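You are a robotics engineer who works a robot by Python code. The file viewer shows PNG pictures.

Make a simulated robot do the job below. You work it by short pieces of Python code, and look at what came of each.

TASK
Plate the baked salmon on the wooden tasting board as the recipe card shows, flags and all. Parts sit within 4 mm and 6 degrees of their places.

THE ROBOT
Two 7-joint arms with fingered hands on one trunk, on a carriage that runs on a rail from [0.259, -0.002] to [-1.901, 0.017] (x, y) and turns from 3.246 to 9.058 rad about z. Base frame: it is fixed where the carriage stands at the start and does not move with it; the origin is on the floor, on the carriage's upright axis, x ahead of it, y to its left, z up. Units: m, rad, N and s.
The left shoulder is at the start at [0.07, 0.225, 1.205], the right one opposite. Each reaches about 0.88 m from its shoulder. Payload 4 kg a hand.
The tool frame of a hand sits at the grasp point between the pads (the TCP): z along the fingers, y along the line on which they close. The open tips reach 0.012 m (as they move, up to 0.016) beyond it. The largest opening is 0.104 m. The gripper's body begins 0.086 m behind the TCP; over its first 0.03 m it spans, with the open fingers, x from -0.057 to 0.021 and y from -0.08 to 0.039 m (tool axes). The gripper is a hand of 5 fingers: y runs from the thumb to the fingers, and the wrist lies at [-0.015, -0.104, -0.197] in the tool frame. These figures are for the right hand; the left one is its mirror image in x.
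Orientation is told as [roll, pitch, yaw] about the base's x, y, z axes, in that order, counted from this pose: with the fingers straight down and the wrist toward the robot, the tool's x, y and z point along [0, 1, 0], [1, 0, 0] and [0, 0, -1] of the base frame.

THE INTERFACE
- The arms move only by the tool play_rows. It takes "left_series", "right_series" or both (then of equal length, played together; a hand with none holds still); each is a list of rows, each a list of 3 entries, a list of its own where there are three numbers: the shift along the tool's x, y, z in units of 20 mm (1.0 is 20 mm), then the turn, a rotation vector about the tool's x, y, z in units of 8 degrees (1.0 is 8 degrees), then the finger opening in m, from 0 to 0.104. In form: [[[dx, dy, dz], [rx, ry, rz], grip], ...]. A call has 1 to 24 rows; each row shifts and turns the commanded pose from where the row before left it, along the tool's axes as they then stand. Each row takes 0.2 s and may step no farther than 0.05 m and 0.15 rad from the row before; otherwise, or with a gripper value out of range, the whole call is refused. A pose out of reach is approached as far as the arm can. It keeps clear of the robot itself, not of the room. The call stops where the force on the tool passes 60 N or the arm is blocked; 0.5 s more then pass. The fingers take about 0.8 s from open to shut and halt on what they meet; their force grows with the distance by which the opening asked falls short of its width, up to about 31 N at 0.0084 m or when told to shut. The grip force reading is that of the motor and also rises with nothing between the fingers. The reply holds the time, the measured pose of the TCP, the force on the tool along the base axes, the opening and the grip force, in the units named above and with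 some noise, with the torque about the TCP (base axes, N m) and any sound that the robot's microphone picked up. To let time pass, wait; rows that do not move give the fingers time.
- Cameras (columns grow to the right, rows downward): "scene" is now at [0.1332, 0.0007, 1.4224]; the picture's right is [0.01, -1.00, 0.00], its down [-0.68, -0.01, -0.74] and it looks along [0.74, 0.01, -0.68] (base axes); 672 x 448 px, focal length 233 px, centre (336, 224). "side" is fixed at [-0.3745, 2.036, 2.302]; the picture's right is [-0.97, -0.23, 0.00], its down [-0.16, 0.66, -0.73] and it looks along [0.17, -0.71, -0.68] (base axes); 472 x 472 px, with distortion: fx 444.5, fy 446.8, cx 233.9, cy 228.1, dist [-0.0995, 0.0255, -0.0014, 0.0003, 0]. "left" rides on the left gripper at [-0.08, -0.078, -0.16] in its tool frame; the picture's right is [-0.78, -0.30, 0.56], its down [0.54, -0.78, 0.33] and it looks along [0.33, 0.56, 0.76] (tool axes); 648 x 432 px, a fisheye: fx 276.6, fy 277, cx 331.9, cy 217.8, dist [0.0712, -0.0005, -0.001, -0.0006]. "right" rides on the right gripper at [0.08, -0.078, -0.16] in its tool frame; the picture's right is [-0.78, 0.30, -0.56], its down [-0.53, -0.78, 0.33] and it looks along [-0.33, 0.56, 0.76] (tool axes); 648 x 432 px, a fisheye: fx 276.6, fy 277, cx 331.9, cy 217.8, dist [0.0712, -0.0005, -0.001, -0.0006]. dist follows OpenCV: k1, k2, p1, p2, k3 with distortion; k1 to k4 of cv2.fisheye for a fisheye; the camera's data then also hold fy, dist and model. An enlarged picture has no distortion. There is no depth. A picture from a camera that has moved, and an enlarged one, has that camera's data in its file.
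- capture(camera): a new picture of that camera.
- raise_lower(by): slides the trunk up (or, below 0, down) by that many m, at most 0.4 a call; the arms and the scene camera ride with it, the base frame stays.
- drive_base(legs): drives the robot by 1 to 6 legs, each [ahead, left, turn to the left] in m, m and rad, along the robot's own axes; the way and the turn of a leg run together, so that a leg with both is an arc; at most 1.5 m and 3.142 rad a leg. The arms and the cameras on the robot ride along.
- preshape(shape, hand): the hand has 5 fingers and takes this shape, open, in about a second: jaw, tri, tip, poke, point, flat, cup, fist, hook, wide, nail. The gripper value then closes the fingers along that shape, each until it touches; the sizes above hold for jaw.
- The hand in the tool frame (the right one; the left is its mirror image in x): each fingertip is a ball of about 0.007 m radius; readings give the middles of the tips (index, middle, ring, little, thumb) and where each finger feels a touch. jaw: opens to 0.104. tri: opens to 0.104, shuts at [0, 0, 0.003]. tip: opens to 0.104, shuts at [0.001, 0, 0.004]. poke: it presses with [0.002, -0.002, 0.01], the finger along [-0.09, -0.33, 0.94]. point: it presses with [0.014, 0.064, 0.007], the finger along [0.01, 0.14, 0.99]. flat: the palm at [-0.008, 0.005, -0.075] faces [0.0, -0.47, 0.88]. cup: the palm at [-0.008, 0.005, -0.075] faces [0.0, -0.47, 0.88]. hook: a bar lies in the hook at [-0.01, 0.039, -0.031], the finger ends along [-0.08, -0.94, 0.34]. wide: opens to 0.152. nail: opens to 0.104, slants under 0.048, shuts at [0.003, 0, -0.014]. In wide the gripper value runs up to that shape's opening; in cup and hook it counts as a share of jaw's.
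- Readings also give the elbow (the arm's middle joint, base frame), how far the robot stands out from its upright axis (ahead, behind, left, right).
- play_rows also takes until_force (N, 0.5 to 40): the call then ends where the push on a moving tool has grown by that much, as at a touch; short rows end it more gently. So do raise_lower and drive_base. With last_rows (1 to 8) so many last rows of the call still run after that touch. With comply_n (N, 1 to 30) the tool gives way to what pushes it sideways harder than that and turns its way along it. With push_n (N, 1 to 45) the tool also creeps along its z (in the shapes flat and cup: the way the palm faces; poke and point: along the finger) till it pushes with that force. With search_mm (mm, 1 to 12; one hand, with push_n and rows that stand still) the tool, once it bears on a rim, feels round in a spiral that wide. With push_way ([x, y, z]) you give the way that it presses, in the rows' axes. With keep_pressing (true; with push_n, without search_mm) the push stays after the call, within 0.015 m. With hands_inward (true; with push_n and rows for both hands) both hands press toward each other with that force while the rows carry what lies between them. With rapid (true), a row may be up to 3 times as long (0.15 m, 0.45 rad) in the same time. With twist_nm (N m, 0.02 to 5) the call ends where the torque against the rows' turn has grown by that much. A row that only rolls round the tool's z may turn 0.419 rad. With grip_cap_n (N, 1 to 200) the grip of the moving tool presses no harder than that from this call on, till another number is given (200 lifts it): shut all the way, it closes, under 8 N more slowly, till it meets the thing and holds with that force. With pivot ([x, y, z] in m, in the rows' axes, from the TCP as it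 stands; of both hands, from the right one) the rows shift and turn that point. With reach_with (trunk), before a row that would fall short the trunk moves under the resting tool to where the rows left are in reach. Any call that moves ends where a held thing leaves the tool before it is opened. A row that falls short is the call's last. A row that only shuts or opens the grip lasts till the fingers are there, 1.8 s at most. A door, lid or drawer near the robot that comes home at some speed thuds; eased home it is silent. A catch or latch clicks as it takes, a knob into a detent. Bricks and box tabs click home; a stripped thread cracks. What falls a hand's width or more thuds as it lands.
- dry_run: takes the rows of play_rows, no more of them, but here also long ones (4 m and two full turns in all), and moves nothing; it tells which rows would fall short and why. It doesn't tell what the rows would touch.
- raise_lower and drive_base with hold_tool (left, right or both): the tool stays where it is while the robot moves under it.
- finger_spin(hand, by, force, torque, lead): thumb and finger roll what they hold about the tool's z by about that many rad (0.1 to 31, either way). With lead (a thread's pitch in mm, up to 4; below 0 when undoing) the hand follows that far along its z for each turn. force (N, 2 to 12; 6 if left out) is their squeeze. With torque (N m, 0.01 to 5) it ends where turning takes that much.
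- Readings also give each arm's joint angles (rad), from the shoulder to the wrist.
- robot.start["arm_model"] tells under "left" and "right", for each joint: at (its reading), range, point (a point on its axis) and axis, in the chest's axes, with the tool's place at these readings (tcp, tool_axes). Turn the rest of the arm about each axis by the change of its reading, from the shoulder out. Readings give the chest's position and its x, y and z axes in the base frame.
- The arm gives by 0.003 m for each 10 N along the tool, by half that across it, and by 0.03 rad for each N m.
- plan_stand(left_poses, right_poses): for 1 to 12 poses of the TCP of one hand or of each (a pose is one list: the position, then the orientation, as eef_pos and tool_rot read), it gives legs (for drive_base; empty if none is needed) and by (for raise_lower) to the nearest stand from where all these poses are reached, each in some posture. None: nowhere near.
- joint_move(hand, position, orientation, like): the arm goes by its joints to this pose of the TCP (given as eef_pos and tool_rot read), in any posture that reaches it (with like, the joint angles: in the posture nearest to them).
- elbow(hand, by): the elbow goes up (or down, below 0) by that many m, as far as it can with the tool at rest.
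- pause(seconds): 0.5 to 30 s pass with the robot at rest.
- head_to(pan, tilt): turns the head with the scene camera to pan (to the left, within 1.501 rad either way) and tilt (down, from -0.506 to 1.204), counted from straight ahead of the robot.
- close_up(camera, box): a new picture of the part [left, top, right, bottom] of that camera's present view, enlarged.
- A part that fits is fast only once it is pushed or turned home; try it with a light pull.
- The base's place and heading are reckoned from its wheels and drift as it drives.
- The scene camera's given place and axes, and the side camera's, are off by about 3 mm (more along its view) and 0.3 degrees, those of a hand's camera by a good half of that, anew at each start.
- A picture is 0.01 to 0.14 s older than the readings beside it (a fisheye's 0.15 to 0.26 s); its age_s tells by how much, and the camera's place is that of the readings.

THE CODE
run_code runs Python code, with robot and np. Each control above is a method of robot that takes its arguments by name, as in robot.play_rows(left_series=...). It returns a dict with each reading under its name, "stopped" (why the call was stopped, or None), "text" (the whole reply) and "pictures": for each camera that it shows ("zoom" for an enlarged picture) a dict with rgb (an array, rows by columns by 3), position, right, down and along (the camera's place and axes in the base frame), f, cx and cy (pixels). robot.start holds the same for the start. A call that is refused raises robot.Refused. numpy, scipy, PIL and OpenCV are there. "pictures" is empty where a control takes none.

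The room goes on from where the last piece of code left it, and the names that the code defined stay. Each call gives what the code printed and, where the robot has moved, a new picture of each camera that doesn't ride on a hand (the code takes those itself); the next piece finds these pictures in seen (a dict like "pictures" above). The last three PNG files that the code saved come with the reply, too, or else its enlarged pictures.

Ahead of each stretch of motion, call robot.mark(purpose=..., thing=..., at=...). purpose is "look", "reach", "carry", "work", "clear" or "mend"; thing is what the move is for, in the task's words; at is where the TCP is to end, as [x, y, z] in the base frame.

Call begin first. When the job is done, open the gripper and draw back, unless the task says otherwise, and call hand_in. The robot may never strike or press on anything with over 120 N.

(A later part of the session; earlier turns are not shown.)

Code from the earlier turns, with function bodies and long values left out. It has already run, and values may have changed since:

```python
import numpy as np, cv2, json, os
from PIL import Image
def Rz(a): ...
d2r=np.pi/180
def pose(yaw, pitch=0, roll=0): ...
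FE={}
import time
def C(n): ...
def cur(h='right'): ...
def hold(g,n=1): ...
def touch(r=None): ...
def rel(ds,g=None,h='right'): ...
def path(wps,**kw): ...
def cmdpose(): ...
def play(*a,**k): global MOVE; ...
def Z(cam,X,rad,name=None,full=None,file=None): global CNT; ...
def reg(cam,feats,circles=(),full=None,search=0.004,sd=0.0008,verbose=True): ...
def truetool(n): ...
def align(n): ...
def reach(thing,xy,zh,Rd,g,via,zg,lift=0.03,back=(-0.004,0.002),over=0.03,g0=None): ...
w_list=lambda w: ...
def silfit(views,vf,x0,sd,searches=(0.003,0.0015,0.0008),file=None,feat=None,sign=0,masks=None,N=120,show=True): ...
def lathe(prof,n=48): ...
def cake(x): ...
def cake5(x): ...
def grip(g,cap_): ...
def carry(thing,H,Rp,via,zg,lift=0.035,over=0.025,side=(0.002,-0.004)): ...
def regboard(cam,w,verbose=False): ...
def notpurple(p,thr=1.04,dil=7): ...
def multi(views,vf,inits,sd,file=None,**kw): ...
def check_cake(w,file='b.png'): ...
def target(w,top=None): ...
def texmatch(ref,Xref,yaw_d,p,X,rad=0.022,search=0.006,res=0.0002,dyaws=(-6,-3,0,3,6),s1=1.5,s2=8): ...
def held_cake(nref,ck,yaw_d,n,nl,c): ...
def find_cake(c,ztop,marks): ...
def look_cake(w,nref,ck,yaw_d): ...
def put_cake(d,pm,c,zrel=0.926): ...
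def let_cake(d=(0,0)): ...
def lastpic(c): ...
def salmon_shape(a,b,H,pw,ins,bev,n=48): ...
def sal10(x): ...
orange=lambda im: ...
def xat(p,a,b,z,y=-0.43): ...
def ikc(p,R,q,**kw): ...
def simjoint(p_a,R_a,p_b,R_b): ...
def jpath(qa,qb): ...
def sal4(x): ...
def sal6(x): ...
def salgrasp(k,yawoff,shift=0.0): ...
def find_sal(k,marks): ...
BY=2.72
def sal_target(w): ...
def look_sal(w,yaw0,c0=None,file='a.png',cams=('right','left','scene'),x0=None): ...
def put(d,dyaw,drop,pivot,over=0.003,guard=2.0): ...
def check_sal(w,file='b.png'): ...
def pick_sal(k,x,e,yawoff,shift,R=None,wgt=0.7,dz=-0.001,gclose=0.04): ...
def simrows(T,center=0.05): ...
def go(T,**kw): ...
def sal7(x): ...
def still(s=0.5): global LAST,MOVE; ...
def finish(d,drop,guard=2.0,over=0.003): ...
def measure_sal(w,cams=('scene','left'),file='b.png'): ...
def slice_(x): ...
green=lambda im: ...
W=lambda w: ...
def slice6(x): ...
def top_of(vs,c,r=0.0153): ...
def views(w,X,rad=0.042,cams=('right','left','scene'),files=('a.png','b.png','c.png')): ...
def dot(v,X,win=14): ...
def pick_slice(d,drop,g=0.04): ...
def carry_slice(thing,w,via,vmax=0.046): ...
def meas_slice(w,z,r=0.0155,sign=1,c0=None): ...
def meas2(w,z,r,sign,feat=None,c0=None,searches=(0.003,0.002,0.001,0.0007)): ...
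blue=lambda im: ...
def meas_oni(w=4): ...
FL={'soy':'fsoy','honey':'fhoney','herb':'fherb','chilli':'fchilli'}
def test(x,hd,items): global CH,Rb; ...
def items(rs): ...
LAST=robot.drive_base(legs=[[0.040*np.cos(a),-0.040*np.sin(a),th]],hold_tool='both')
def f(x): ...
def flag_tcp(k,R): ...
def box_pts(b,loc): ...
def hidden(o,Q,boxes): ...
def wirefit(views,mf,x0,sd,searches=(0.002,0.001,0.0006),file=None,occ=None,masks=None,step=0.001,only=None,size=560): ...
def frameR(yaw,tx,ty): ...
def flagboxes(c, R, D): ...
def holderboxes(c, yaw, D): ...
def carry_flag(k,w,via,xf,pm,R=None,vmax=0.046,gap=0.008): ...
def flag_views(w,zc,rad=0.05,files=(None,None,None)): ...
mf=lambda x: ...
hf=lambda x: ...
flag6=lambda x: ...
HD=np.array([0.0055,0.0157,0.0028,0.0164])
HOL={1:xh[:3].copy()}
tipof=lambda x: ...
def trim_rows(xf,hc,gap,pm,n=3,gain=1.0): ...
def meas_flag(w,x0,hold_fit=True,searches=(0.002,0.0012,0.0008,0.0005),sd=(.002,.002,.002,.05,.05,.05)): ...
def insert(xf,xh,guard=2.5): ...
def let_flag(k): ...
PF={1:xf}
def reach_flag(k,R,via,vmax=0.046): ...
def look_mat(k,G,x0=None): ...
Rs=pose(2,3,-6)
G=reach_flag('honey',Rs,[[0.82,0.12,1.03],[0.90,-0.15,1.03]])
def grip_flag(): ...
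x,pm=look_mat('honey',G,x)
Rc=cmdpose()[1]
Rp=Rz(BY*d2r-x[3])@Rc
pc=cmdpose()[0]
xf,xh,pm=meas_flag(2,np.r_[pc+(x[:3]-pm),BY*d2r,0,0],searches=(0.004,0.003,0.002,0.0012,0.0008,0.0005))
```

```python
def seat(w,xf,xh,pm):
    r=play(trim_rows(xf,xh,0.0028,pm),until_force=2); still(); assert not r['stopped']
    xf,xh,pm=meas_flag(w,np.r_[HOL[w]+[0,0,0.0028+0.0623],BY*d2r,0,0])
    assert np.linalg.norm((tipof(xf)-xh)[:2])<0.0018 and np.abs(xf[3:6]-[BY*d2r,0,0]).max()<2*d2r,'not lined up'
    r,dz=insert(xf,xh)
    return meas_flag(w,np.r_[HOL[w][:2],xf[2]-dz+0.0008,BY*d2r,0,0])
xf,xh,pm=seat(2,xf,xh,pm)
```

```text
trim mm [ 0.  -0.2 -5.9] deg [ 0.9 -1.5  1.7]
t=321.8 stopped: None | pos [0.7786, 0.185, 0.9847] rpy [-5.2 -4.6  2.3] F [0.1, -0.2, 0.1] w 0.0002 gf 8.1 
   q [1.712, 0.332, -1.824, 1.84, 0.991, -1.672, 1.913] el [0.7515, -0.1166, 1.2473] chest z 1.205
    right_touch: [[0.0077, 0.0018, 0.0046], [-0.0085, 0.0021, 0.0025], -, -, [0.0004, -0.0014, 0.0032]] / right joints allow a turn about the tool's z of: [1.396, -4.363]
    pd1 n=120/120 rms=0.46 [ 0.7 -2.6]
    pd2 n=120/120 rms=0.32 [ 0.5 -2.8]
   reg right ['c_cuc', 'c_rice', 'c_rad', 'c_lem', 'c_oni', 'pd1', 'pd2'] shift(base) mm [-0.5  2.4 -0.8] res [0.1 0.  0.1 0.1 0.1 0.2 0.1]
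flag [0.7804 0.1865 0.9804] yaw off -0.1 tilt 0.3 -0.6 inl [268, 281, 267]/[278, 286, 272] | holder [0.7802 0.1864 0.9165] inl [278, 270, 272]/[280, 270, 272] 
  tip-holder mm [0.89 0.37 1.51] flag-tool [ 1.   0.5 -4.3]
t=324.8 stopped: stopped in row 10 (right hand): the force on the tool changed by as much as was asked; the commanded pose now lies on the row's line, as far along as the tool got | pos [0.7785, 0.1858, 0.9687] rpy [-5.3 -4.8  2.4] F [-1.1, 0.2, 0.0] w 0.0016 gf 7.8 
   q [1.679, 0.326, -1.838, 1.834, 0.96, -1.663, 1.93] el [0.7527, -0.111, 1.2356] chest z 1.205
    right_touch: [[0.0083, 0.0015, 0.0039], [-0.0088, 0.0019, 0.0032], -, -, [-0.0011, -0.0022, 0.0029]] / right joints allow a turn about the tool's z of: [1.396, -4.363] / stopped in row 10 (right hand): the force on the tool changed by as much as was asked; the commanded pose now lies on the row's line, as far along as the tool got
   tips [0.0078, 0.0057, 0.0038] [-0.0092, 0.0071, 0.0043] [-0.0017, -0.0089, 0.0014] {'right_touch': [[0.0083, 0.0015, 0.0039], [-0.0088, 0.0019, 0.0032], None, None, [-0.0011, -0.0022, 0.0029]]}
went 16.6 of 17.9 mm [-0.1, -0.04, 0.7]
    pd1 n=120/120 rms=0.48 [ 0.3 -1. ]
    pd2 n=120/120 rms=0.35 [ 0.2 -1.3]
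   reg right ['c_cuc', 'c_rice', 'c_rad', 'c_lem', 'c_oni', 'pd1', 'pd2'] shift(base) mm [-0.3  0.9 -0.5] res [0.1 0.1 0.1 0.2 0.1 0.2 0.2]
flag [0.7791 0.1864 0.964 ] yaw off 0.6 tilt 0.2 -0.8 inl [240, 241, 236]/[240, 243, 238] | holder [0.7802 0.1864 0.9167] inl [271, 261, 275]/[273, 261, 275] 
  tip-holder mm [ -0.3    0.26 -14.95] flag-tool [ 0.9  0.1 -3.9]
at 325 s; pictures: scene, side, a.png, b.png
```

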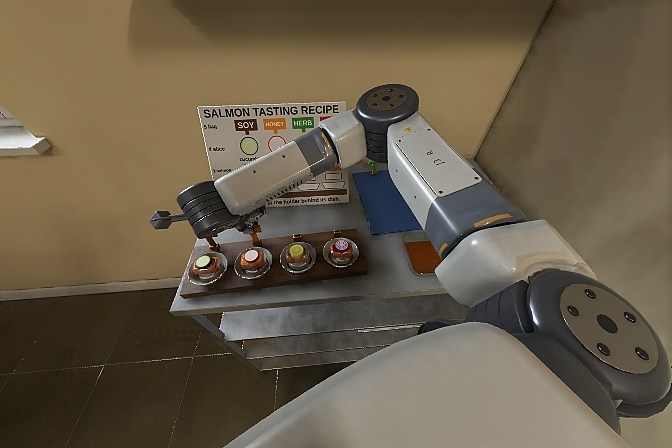

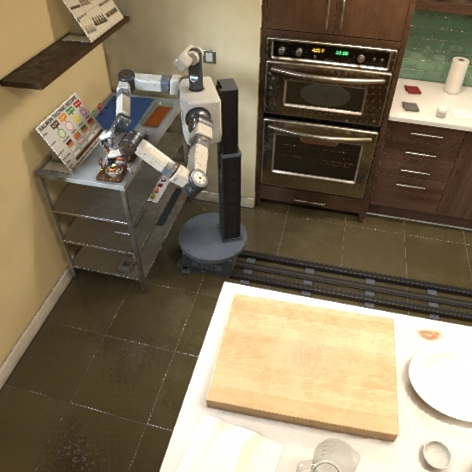

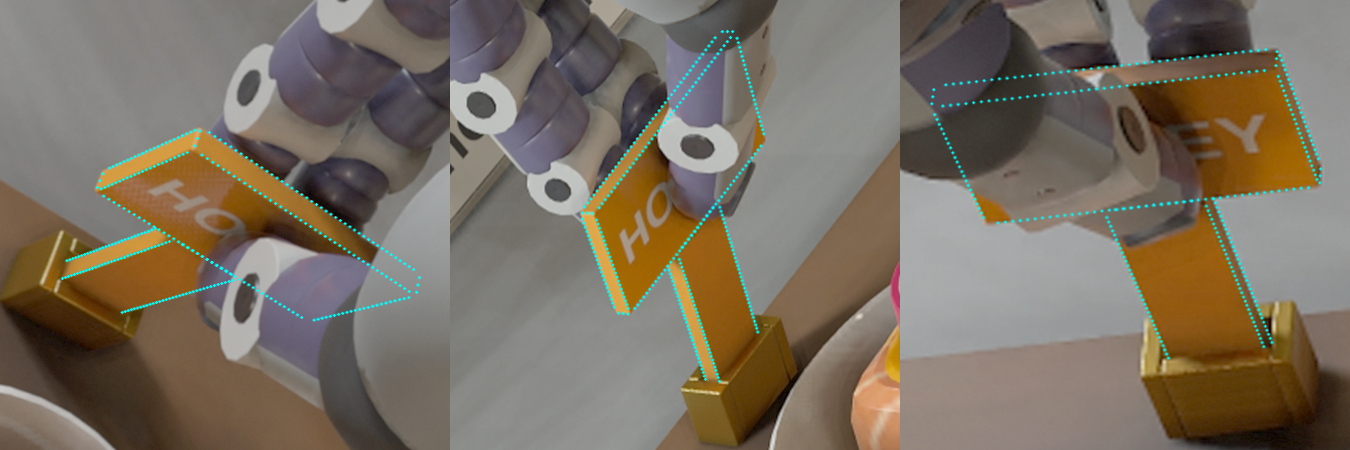

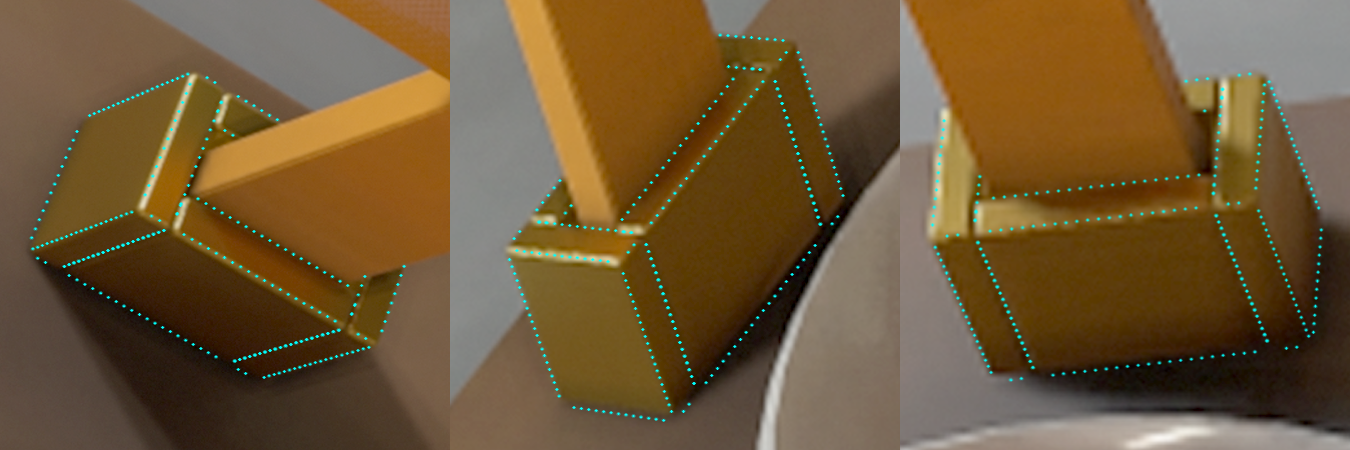

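```python
let_flag('honey'); FE['h2']['gone']=True
xf,xh,pm=meas_flag(2,xf,searches=(0.003,0.002,0.0012,0.0008,0.0005)); PF[2]=xf
assert np.abs(xf[3:6]-[BY*d2r,0,0]).max()<3*d2r
Image.open('a.png').save('c.png')
Rs=pose(2.5,4,0)
G=reach_flag('herb',Rs,[[0.84,0.04,1.03],[0.95,-0.15,1.03]],vmax=0.044)
x,pm=look_mat('herb',G)
```

```text
t=327.1 stopped: None | pos [0.7785, 0.1857, 0.9685] rpy [-5.2 -4.8  2.2] F [0.8, -0.1, 0.0] w 0.0238 gf 0.1 
   q [1.679, 0.326, -1.84, 1.834, 0.958, -1.662, 1.93] el [0.7527, -0.111, 1.2356] chest z 1.205
    right_mean force: [-0.05, -0.02, 0.39] / right joints allow a turn about the tool's z of: [1.396, -4.363]
   tips [0.0095, 0.0192, 0.0045] [-0.0091, 0.0188, 0.0046] [-0.0003, -0.0201, 0.0029] {}
    pd1 n=120/120 rms=0.46 [ 0.3 -1. ]
    pd2 n=120/120 rms=0.35 [ 0.3 -1.3]
   reg right ['c_cuc', 'c_rice', 'c_rad', 'c_lem', 'c_oni', 'pd1', 'pd2'] shift(base) mm [-0.3  0.8 -0.5] res [0.1 0.  0.1 0.2 0.1 0.2 0.2]
flag [0.7798 0.1867 0.9641] yaw off 0.3 tilt -0.0 -0.1 inl [279, 267, 238]/[279, 267, 239] | holder [0.7802 0.1864 0.9166] inl [256, 269, 272]/[257, 269, 272] 
  tip-holder mm [ -0.29   0.3  -14.89] flag-tool [ 1.5  0.5 -3.7]
q4 2.1106295817074407 1.3303840915012897 err 6.209407536133693e-08 first [[0.0, 0.0, 0.0], [0.0, 0.0, 13.0], [5.0, -13.0, 44.0], [20.0, -51.0, 54.0]] last [[-39.0, 25.0, 66.0], [-7.0, 8.0, 49.0], [0.0, 0.0, 13.0], [0.0, 0.0, 0.0]]
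rows 16 {'card': 0.051, 'wall': 0.371, 'back': 0.038} every row is in reach
t=331.3 stopped: None | pos [1.0724, -0.2009, 0.9525] rpy [ 0.2 -4.   2.5] F [-0.2, -0.2, 0.2] w 0.0238 gf 0.1 
   q [1.648, 1.171, -1.878, 1.337, 1.143, -0.785, 0.824] el [0.687, -0.3816, 1.2119] chest z 1.207
    right joints allow a turn about the tool's z of: [1.745, -1.396]
   reg right [] shift(base) mm [0. 0. 0.] res []
[ 1.0737 -0.1993  0.9499] [2.8307 0.1934 0.3114] inl [302, 269]/[309, 273] flag-tool [ 0.7139  2.0556 -5.3375]
at 332 s; pictures: scene, side, c.png, b.png, a.png
```

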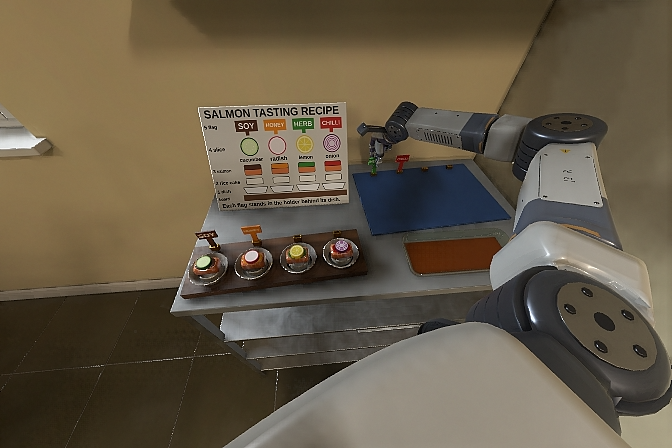

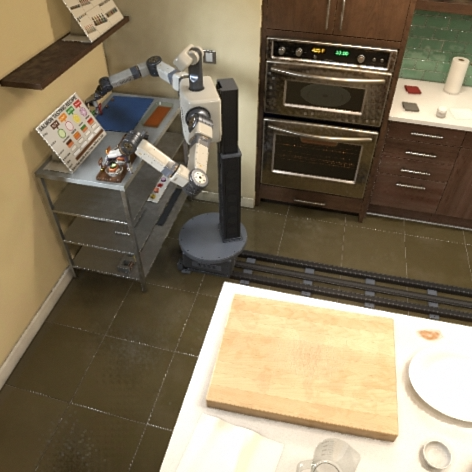

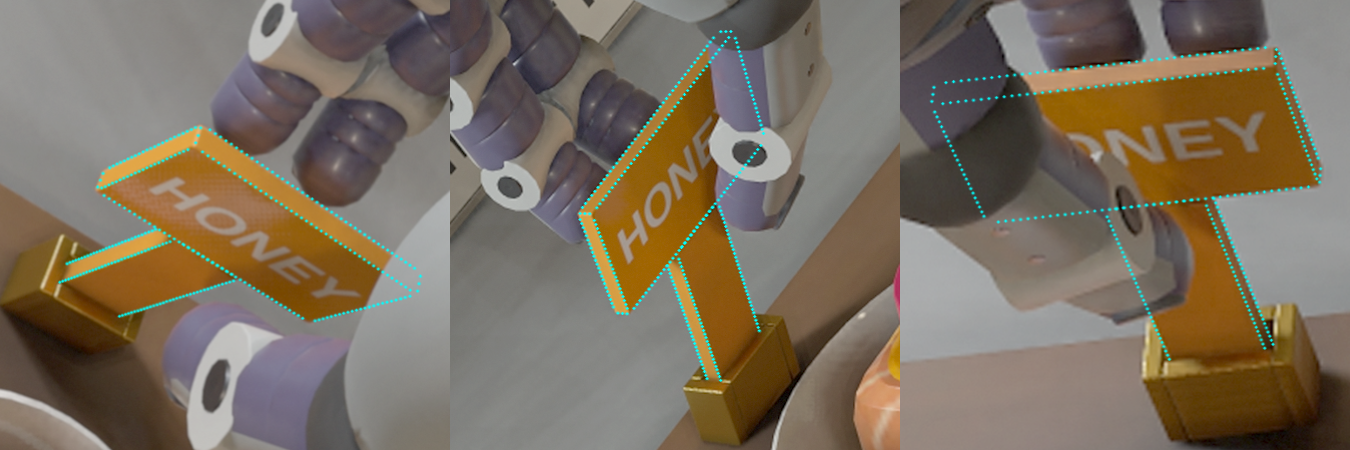

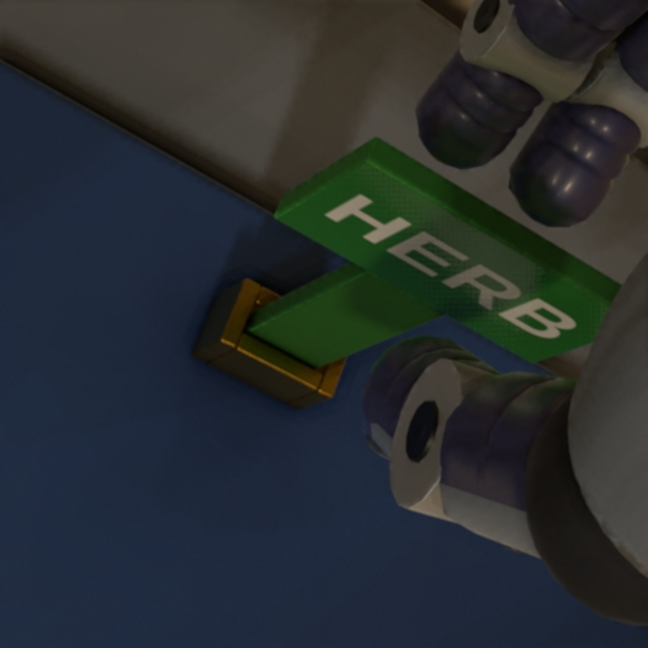

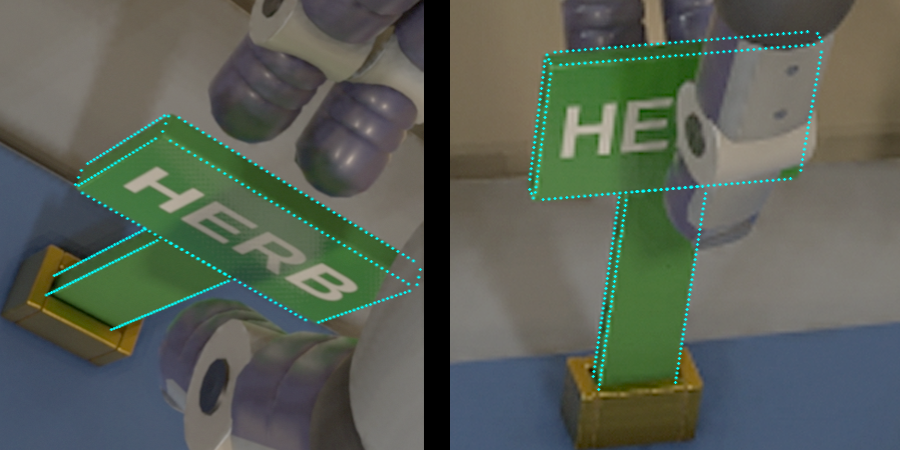

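```python
grip_flag(); x,pm=look_mat('herb',G,x); FE['fherb']['gone']=True
assert abs(x[4])<0.05 and abs(x[5])<0.06
Rc=cmdpose()[1]
r=carry_flag('herb',3,[[1.02,-0.185,1.025],[0.92,-0.12,1.035],[0.83,0.0,1.035]],x,pm,R=Rc,gap=0.007,vmax=0.044)
pc=cmdpose()[0]
xf,xh,pm=meas_flag(3,np.r_[pc+(x[:3]-pm),BY*d2r,0,0],searches=(0.004,0.003,0.002,0.0012,0.0008,0.0005))
```

```text
t=333.6 stopped: None | pos [1.0719, -0.2003, 0.9538] rpy [ 0.2 -4.   2.5] F [-0.2, 0.4, -0.8] w 0.0028 gf 7.9 
   q [1.648, 1.169, -1.876, 1.337, 1.143, -0.785, 0.824] el [0.6868, -0.3837, 1.2099] chest z 1.207
    right_mean force: [0.07, -0.09, 0.23] / right_touch: [[0.0093, 0.0019, 0.0033], [-0.0081, 0.0018, 0.0023], -, -, [-0.0001, -0.0024, 0.0032]] / right joints allow a turn about the tool's z of: [1.745, -1.396]
   tips [0.0089, 0.0076, 0.0036] [-0.0092, 0.0058, 0.0036] [-0.0003, -0.0083, 0.0021] {'right_touch': [[0.0093, 0.0019, 0.0033], [-0.0081, 0.0018, 0.0023], None, None, [-0.0001, -0.0024, 0.0032]]}
   reg right [] shift(base) mm [0. 0. 0.] res []
[ 1.0722 -0.1989  0.9515] [ 0.6766  0.7178 -0.69  ] inl [242, 291]/[259, 294] flag-tool [-0.8801  2.5299 -3.641 ]
q4 max 2.2137837794747 err 9.088950098315211e-08 first rows [[0.0, 0.0, 0.0], [0.0, 0.0, 4.0], [0.0, 0.0, 14.8], [-8.9, 2.0, 44.4], [-43.6, 10.8, 67.7]]
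rows 14 {'card': 0.051, 'wall': 0.371, 'back': 0.043} every row is in reach
t=336.8 stopped: None | pos [0.7855, 0.0743, 0.9881] rpy [ 0.1 -3.8  2.5] F [0.3, 0.1, 0.3] w 0.0009 gf 8.1 
   q [1.723, 0.728, -1.843, 2.185, 0.887, -1.593, 1.916] el [0.7469, -0.248, 1.2425] chest z 1.2076
    right_touch: [[0.0091, 0.0017, 0.0041], [-0.0082, 0.0012, 0.003], -, -, [0.0, -0.0016, 0.0026]] / right joints allow a turn about the tool's z of: [1.222, -4.538]
   tips [0.0089, 0.0076, 0.0036] [-0.0084, 0.0063, 0.0043] [0.0005, -0.0079, 0.0027] {'right_touch': [[0.0091, 0.0017, 0.0041], [-0.0082, 0.0012, 0.003], None, None, [0.0, -0.0016, 0.0026]]}
    pd2 n=120/120 rms=0.28 [ 0.4 -1.5]
    pd3 n=120/120 rms=0.31 [ 0.6 -1.5]
   reg right ['c_cuc', 'c_rice', 'c_rad', 'c_lem', 'c_oni', 'pd2', 'pd3'] shift(base) mm [-0.5  1.1 -0.5] res [0.  0.2 0.1 0.2 0.1 0.3 0.1]
flag [0.7858 0.077  0.984 ] yaw off -1.6 tilt -1.6 0.0 inl [279, 297, 285]/[290, 301, 286] | holder [0.7856 0.0764 0.9167] inl [273, 301, 280]/[277, 301, 280] 
  tip-holder mm [ 0.22 -1.11  5.03] flag-tool [ 0.8  1.6 -4.7]
at 337 s; pictures: scene, side, a.png, b.png
```

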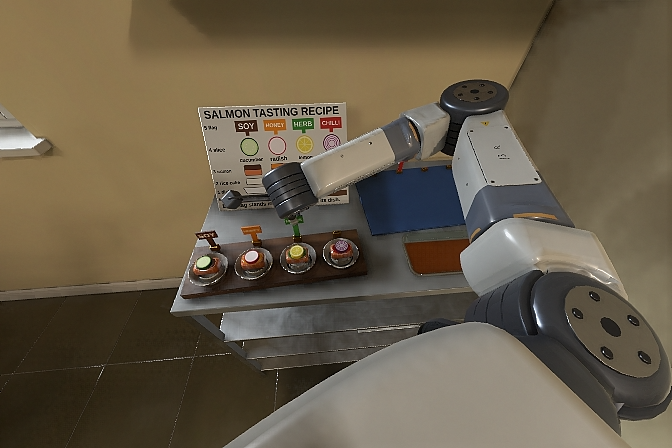

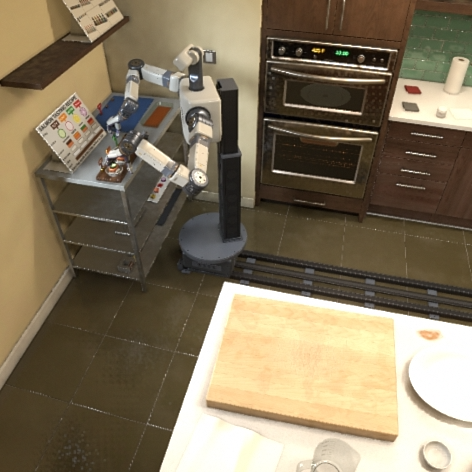

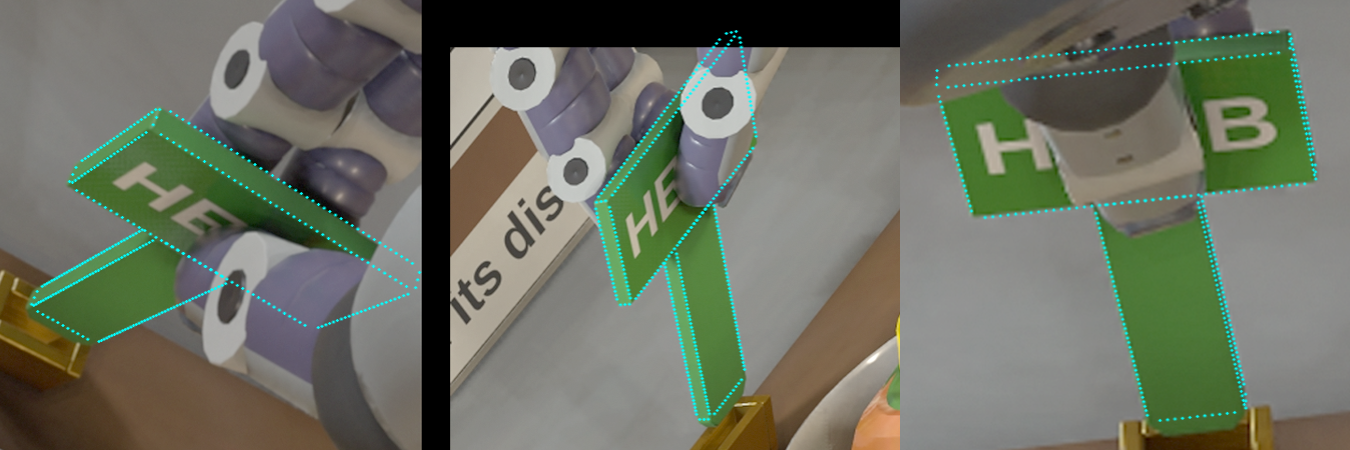

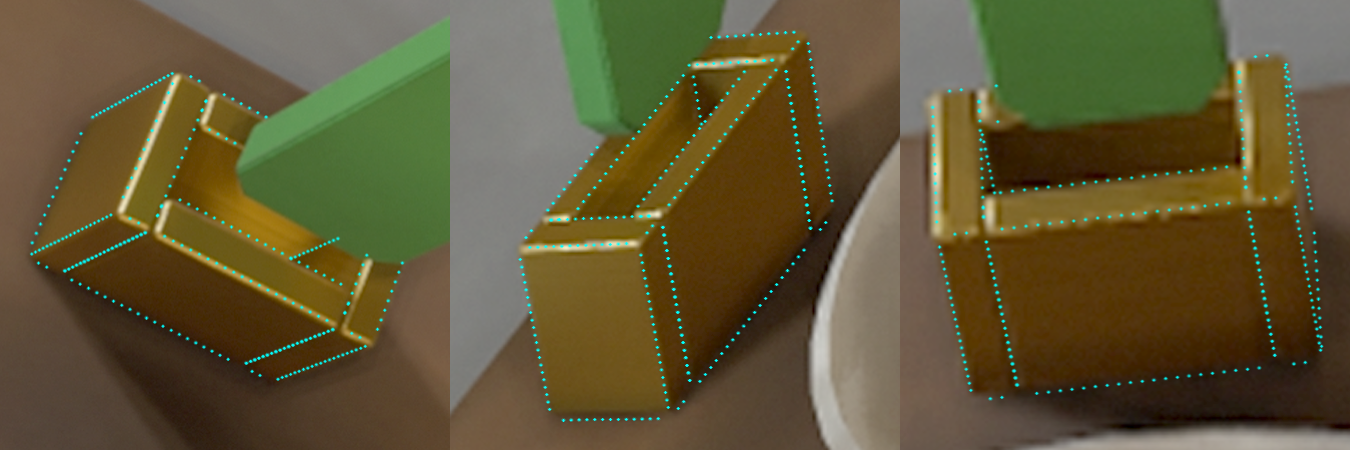

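```python
xf,xh,pm=seat(3,xf,xh,pm)
```

```text
trim mm [-0.2 -0.8 -2.3] deg [1.6 0.  1.6]
t=338.2 stopped: None | pos [0.785, 0.0733, 0.9864] rpy [ 1.6 -4.1  4. ] F [-0.2, 0.7, -0.3] w 0.0019 gf 7.9 
   q [1.716, 0.763, -1.845, 2.204, 0.853, -1.552, 1.902] el [0.7471, -0.2604, 1.2391] chest z 1.2075
    right_touch: [[0.0091, 0.0025, 0.0045], [-0.0089, 0.0019, 0.0035], -, -, [0.0011, -0.0025, 0.0028]] / right joints allow a turn about the tool's z of: [1.222, -4.538]
    pd2 n=120/120 rms=0.22 [ 1.  -0.4]
    pd3 n=120/120 rms=0.15 [ 1.1 -0.2]
   reg right ['c_cuc', 'c_rice', 'c_rad', 'c_lem', 'c_oni', 'pd2', 'pd3'] shift(base) mm [-1.1  0.3  0.3] res [0.1 0.1 0.1 0.1 0.2 0.1 0. ]
flag [0.7866 0.0755 0.9826] yaw off -0.6 tilt -0.0 1.6 inl [280, 303, 282]/[288, 307, 285] | holder [0.7855 0.0764 0.9166] inl [281, 276, 284]/[281, 276, 284] 
  tip-holder mm [-0.58 -0.97  3.7 ] flag-tool [ 0.6  2.2 -4.3]
t=340.2 stopped: stopped in row 5 (right hand): the force on the tool changed by as much as was asked; the commanded pose now lies on the row's line, as far along as the tool got | pos [0.7876, 0.0738, 0.9831] rpy [ 1.7 -4.1  4. ] F [0.2, 0.9, 0.3] w 0.0023 gf 8.0 
   q [1.707, 0.761, -1.845, 2.197, 0.845, -1.548, 1.901] el [0.7472, -0.2607, 1.2363] chest z 1.2075
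    right_touch: [[0.0082, 0.0021, 0.0036], [-0.0079, 0.0016, 0.0032], -, -, [0.0004, -0.0019, 0.0039]] / right joints allow a turn about the tool's z of: [1.222, -4.538] / stopped in row 5 (right hand): the force on the tool changed by as much as was asked; the commanded pose now lies on the row's line, as far along as the tool got
   tips [0.0089, 0.0076, 0.0036] [-0.0078, 0.0057, 0.0021] [0.0015, -0.0081, 0.0015] {'right_touch': [[0.0082, 0.0021, 0.0036], [-0.0079, 0.0016, 0.0032], None, None, [0.0004, -0.0019, 0.0039]]}
went 3.9 of 20.1 mm [0.0, -0.13, 0.12]
    pd2 n=120/120 rms=0.13 [ 1.2 -0.6]
    pd3 n=120/120 rms=0.12 [ 1.2 -0.2]
   reg right ['c_cuc', 'c_rice', 'c_rad', 'c_lem', 'c_oni', 'pd2', 'pd3'] shift(base) mm [-1.2  0.5  0.3] res [0.1 0.2 0.1 0.1 0.1 0.1 0.2]
flag [0.7864 0.0761 0.9778] yaw off 3.4 tilt 2.2 -0.7 inl [230, 193, 217]/[256, 222, 220] | holder [0.7855 0.0764 0.9165] inl [280, 256, 265]/[281, 256, 265] 
  tip-holder mm [ 1.63  2.12 -1.  ] flag-tool [-1.2  2.  -5.7]
at 341 s; pictures: scene, side, a.png, b.png
```

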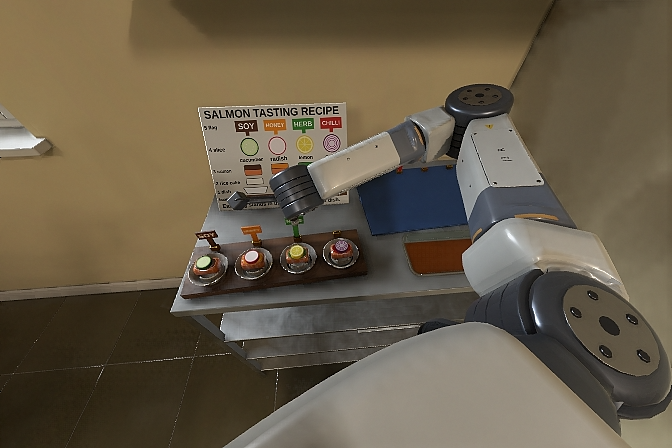

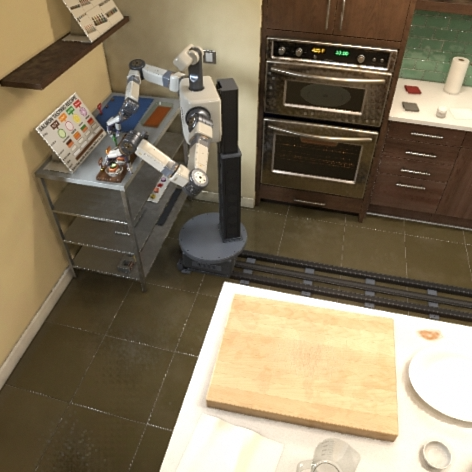

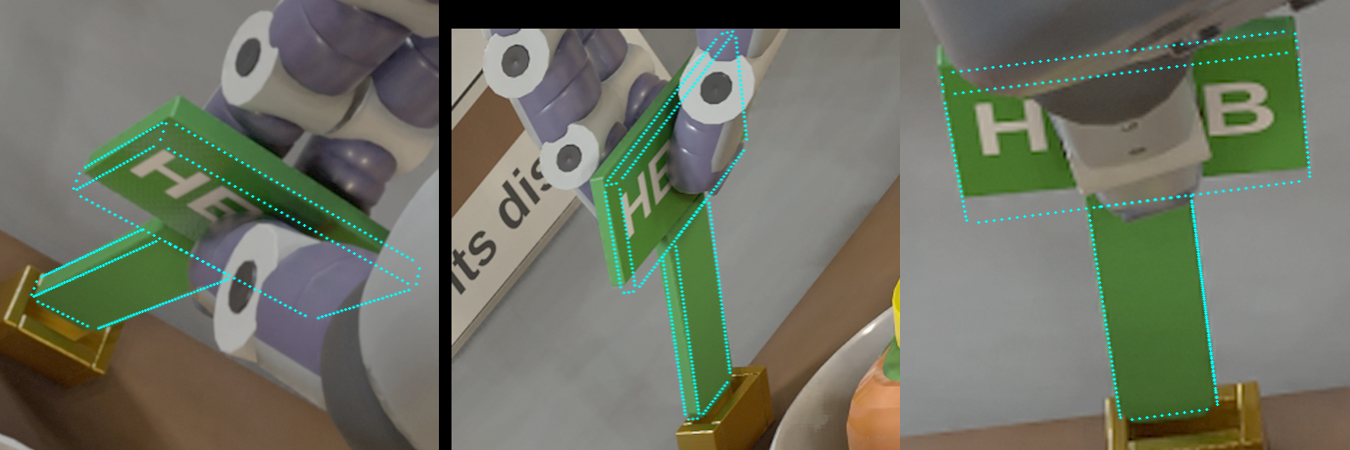

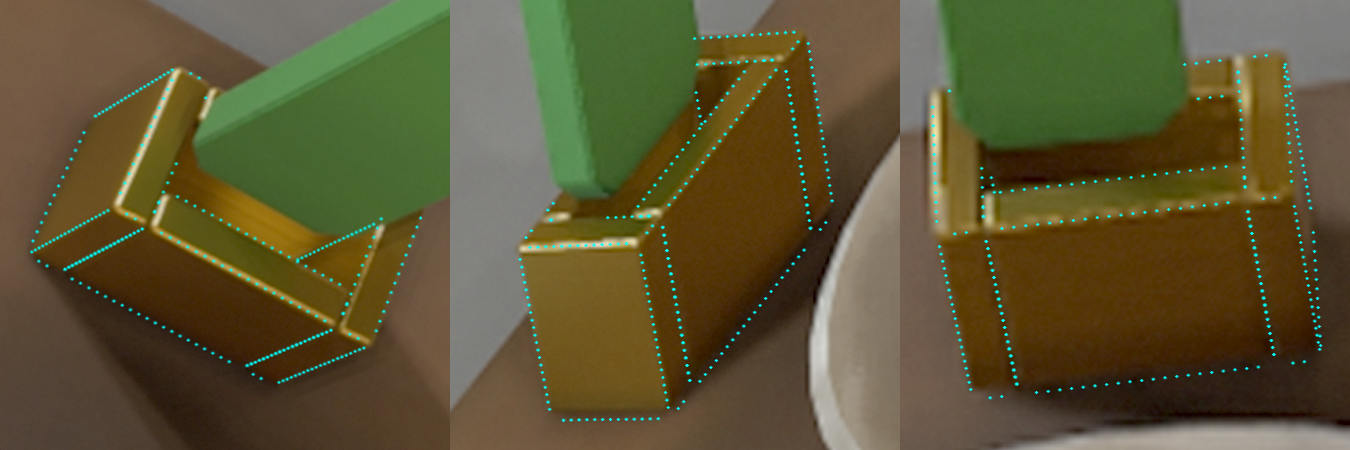

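```python
res=[]
vs=flag_views(3,0.948,0.058); V=[C(v) for v in vs]; pm=truetool(vs[0])[0]
for z in (0.9795,0.981):
    for xx in (0.787,0.7885):
        x_,inf=wirefit(V,flag6,[xx,0.076,z,BY*d2r,0.03,0.01],[.002,.002,.002,.05,.05,.05],searches=(0.002,0.0012,0.0008,0.0005),occ=lambda x:holderboxes(xh,BY*d2r,HD)); res.append((sum(eval(inf[4:].split('/')[0])),x_)); print(x_[:3],x_[3:]/d2r,inf)
xf=max(res,key=lambda t:t[0])[1]
xf,xh,pm=meas_flag(3,xf,searches=(0.001,0.0007,0.0005))
```

```text
pd2 n=120/120 rms=0.19 [-0.  -0.1]
    pd3 n=120/120 rms=0.18 [-0.   0.2]
   reg right ['c_cuc', 'c_rice', 'c_rad', 'c_lem', 'c_oni', 'pd2', 'pd3'] shift(base) mm [-1.2  0.5  0.3] res [0.1 0.2 0.1 0.1 0.1 0.1 0.2]
[0.788  0.0762 0.9798] [2.7821 1.8715 1.4887] inl [290, 311, 278]/[299, 311, 279]
[0.788  0.0762 0.9798] [2.7814 1.8698 1.4757] inl [290, 311, 278]/[299, 311, 279]
[0.788  0.0762 0.9798] [2.7817 1.8673 1.4728] inl [291, 311, 278]/[299, 311, 279]
[0.788  0.0762 0.9798] [2.7879 1.8681 1.4714] inl [291, 311, 278]/[299, 311, 279]
    pd2 n=120/120 rms=0.19 [-0.  -0.1]
    pd3 n=120/120 rms=0.18 [-0.   0.2]
   reg right ['c_cuc', 'c_rice', 'c_rad', 'c_lem', 'c_oni', 'pd2', 'pd3'] shift(base) mm [-1.2  0.5  0.3] res [0.1 0.2 0.1 0.1 0.1 0.1 0.2]
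flag [0.788  0.0763 0.9798] yaw off 0.1 tilt 1.9 1.5 inl [293, 311, 281]/[298, 313, 281] | holder [0.7855 0.0764 0.9165] inl [265, 262, 272]/[266, 262, 272] 
  tip-holder mm [0.91 1.87 1.06] flag-tool [ 0.5  2.1 -3.7]
at 341 s; pictures: a.png, b.png
```

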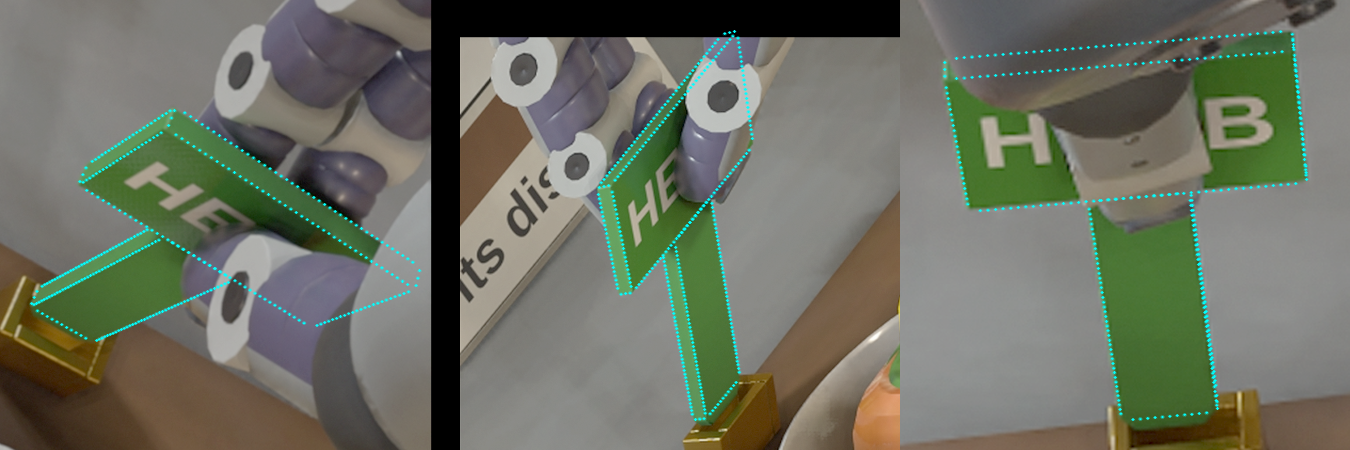

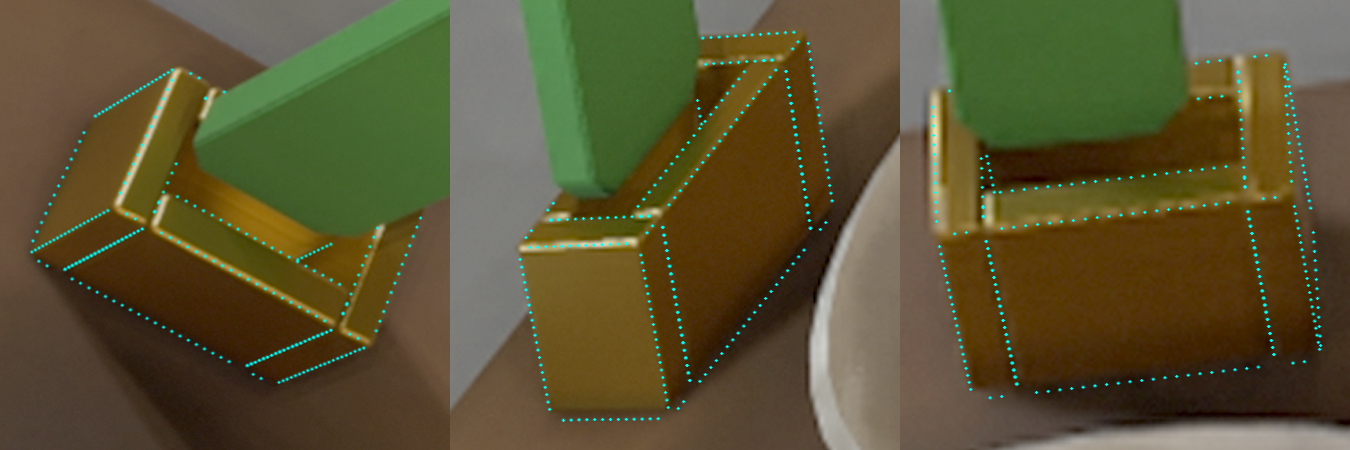

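```python
robot.mark(purpose='mend',thing='HERB flag',at=[0.7855,0.0745,0.968])
rows=trim_rows(xf,xh,0.0024,pm,n=2); 
pc,Rc=cmdpose(); up=rel([[0,0,0.0012]]); 
T0=trim_rows(xf,xh,0.0012,pm,n=2)
r=play(up+T0); still()
xf,xh,pm=meas_flag(3,np.r_[HOL[3]+[0,0,0.0024+0.0623],BY*d2r,0,0],searches=(0.003,0.002,0.0012,0.0008,0.0005))
```

```text
trim mm [-2.6  0.3  1.4] deg [-1.9 -1.5 -0.1]
trim mm [-2.6  0.3  0.2] deg [-1.9 -1.5 -0.1]
t=341.8 stopped: None | pos [0.7853, 0.0741, 0.9851] rpy [-0.3 -5.6  4.3] F [0.3, 0.5, 0.2] w 0.0029 gf 8.1 
   q [1.71, 0.733, -1.854, 2.204, 0.836, -1.593, 1.909] el [0.7481, -0.2527, 1.2381] chest z 1.2076
    right_touch: [[0.0096, 0.0017, 0.0026], [-0.008, 0.0009, 0.0023], -, -, [0.0002, -0.0014, 0.0022]] / right joints allow a turn about the tool's z of: [1.222, -4.538]
    pd2 n=120/120 rms=0.22 [ 0.3 -1.1]
    pd3 n=120/120 rms=0.19 [ 0.3 -0.9]
   reg right ['c_cuc', 'c_rice', 'c_rad', 'c_lem', 'c_oni', 'pd2', 'pd3'] shift(base) mm [-0.4  1.   0.1] res [0.1 0.2 0.1 0.1 0.1 0.1 0.1]
flag [0.7851 0.0763 0.9809] yaw off 0.3 tilt 0.6 -1.1 inl [281, 292, 232]/[286, 298, 232] | holder [0.7855 0.0764 0.9165] inl [282, 273, 270]/[282, 273, 270] 
  tip-holder mm [0.92 0.58 2.04] flag-tool [ 0.7  2.  -3.7]
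at 342 s; pictures: scene, side, a.png, b.png
```

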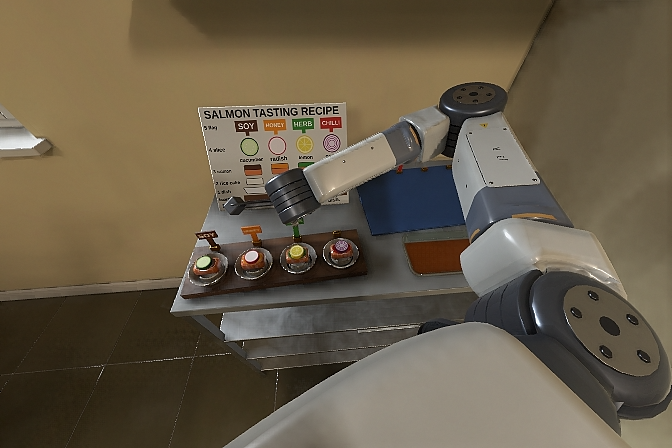

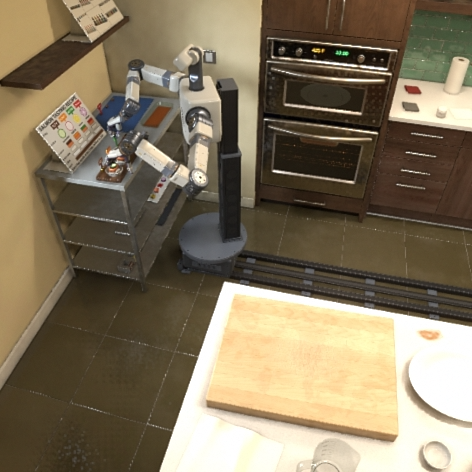

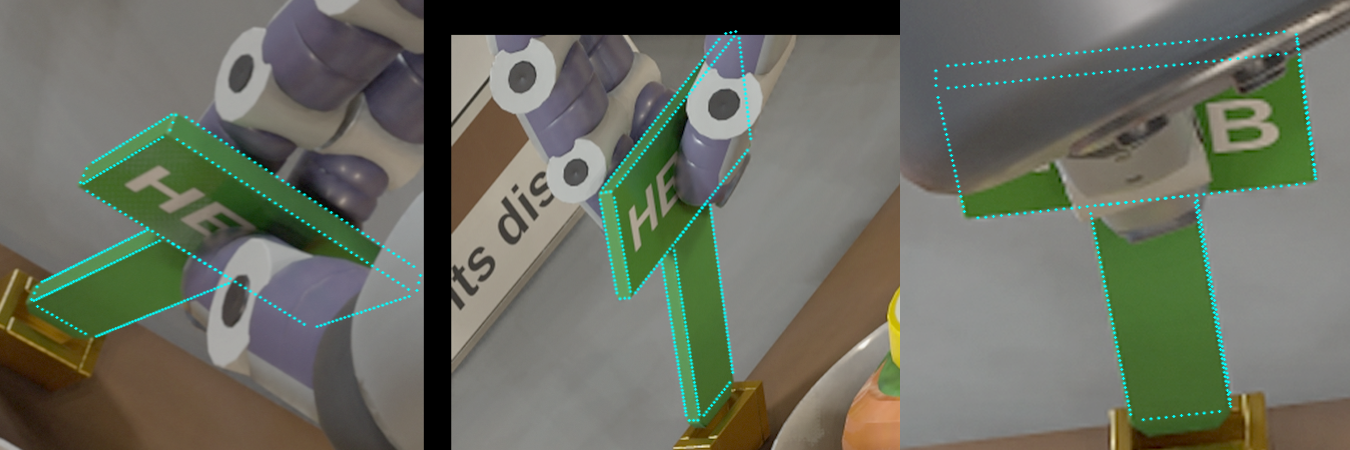

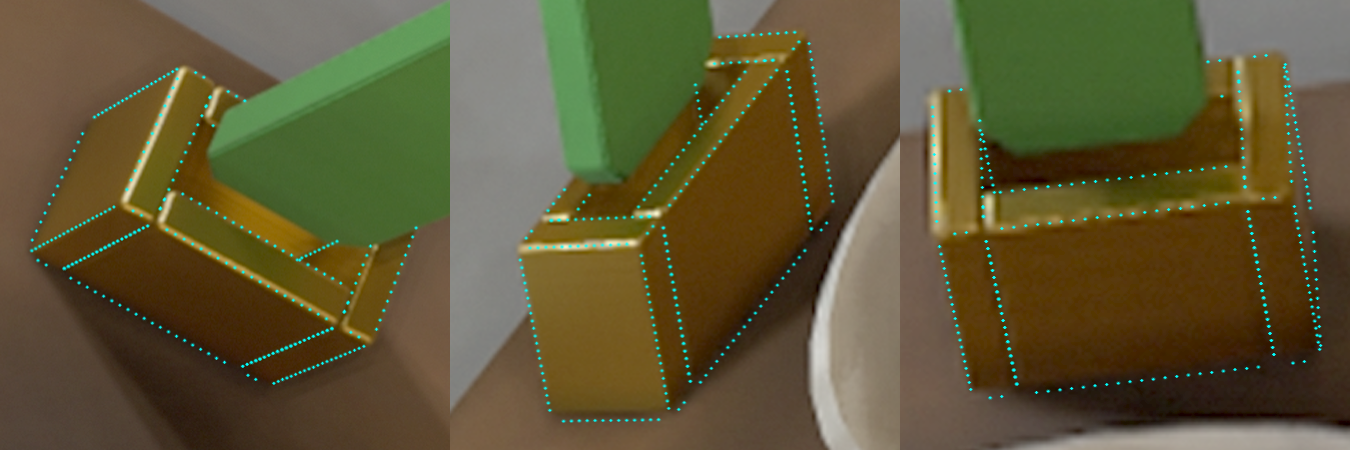

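```python
d=(xh-tipof(xf))[:2]
r=play(rel([[d[0]*0.9,d[1]*0.9,0]])); still()
xf,xh,pm=meas_flag(3,xf+np.r_[d,0,0,0,0])
e_=(tipof(xf)-xh)[:2]
def insert2(xf,xh,guard=2.5):
    tp=tipof(xf); d=0.6*(xh-tp)[:2]; drop=xf[2]-0.9640; z0=cmdpose()[0][2]
    st=[[d[0],d[1],-0.0004],[0,0,-0.0012],[0,0,-0.002]]; rest=drop-0.002+sum(s[2] for s in st); n=int(np.ceil(rest/0.004))
    st+=[[0,0,-rest/n]]*n+[[0,0,-0.0013]]*4
    r=play(rel(st),until_force=guard); touch(); still(); dz=z0-cmdpose()[0][2]; print('went %.1f of %.1f mm'%(dz*1000,drop*1000),LAST['right_mean force']); return r,dz
if abs(e_[0])<0.0007 and abs(e_[1])<0.001:
    robot.mark(purpose='carry',thing='HERB flag',at=[0.7850,0.0743,0.968])
    r,dz=insert2(xf,xh); xf,xh,pm=meas_flag(3,np.r_[xf[:2],xf[2]-dz+0.0005,BY*d2r,0,0],searches=(0.003,0.002,0.0012,0.0008,0.0005))
```

```text
t=342.8 stopped: None | pos [0.7833, 0.0739, 0.9845] rpy [-0.3 -5.6  4.3] F [-0.2, -0.4, -0.2] w 0.0029 gf 8.0 
   q [1.71, 0.737, -1.854, 2.206, 0.834, -1.593, 1.908] el [0.7489, -0.2522, 1.2376] chest z 1.2076
    right_touch: [[0.0091, 0.0021, 0.0034], [-0.0083, 0.0004, 0.0034], -, -, [0.0009, -0.0013, 0.0028]] / right joints allow a turn about the tool's z of: [1.222, -4.538]
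    pd2 n=120/120 rms=0.07 [ 0.4 -0.8]
    pd3 n=120/120 rms=0.09 [ 0.4 -0. ]
   reg right ['c_cuc', 'c_rice', 'c_rad', 'c_lem', 'c_oni', 'pd2', 'pd3'] shift(base) mm [-0.6  0.5  1.1] res [0.1 0.1 0.1 0.1 0.1 0.1 0.1]
flag [0.785  0.0753 0.9809] yaw off 0.3 tilt 0.6 -1.1 inl [282, 296, 232]/[289, 299, 234] | holder [0.7855 0.0764 0.9166] inl [266, 273, 271]/[266, 273, 271] 
  tip-holder mm [ 0.71 -0.44  1.96] flag-tool [ 0.6  2.  -3.7]
at 343 s; pictures: scene, side, a.png, b.png
```

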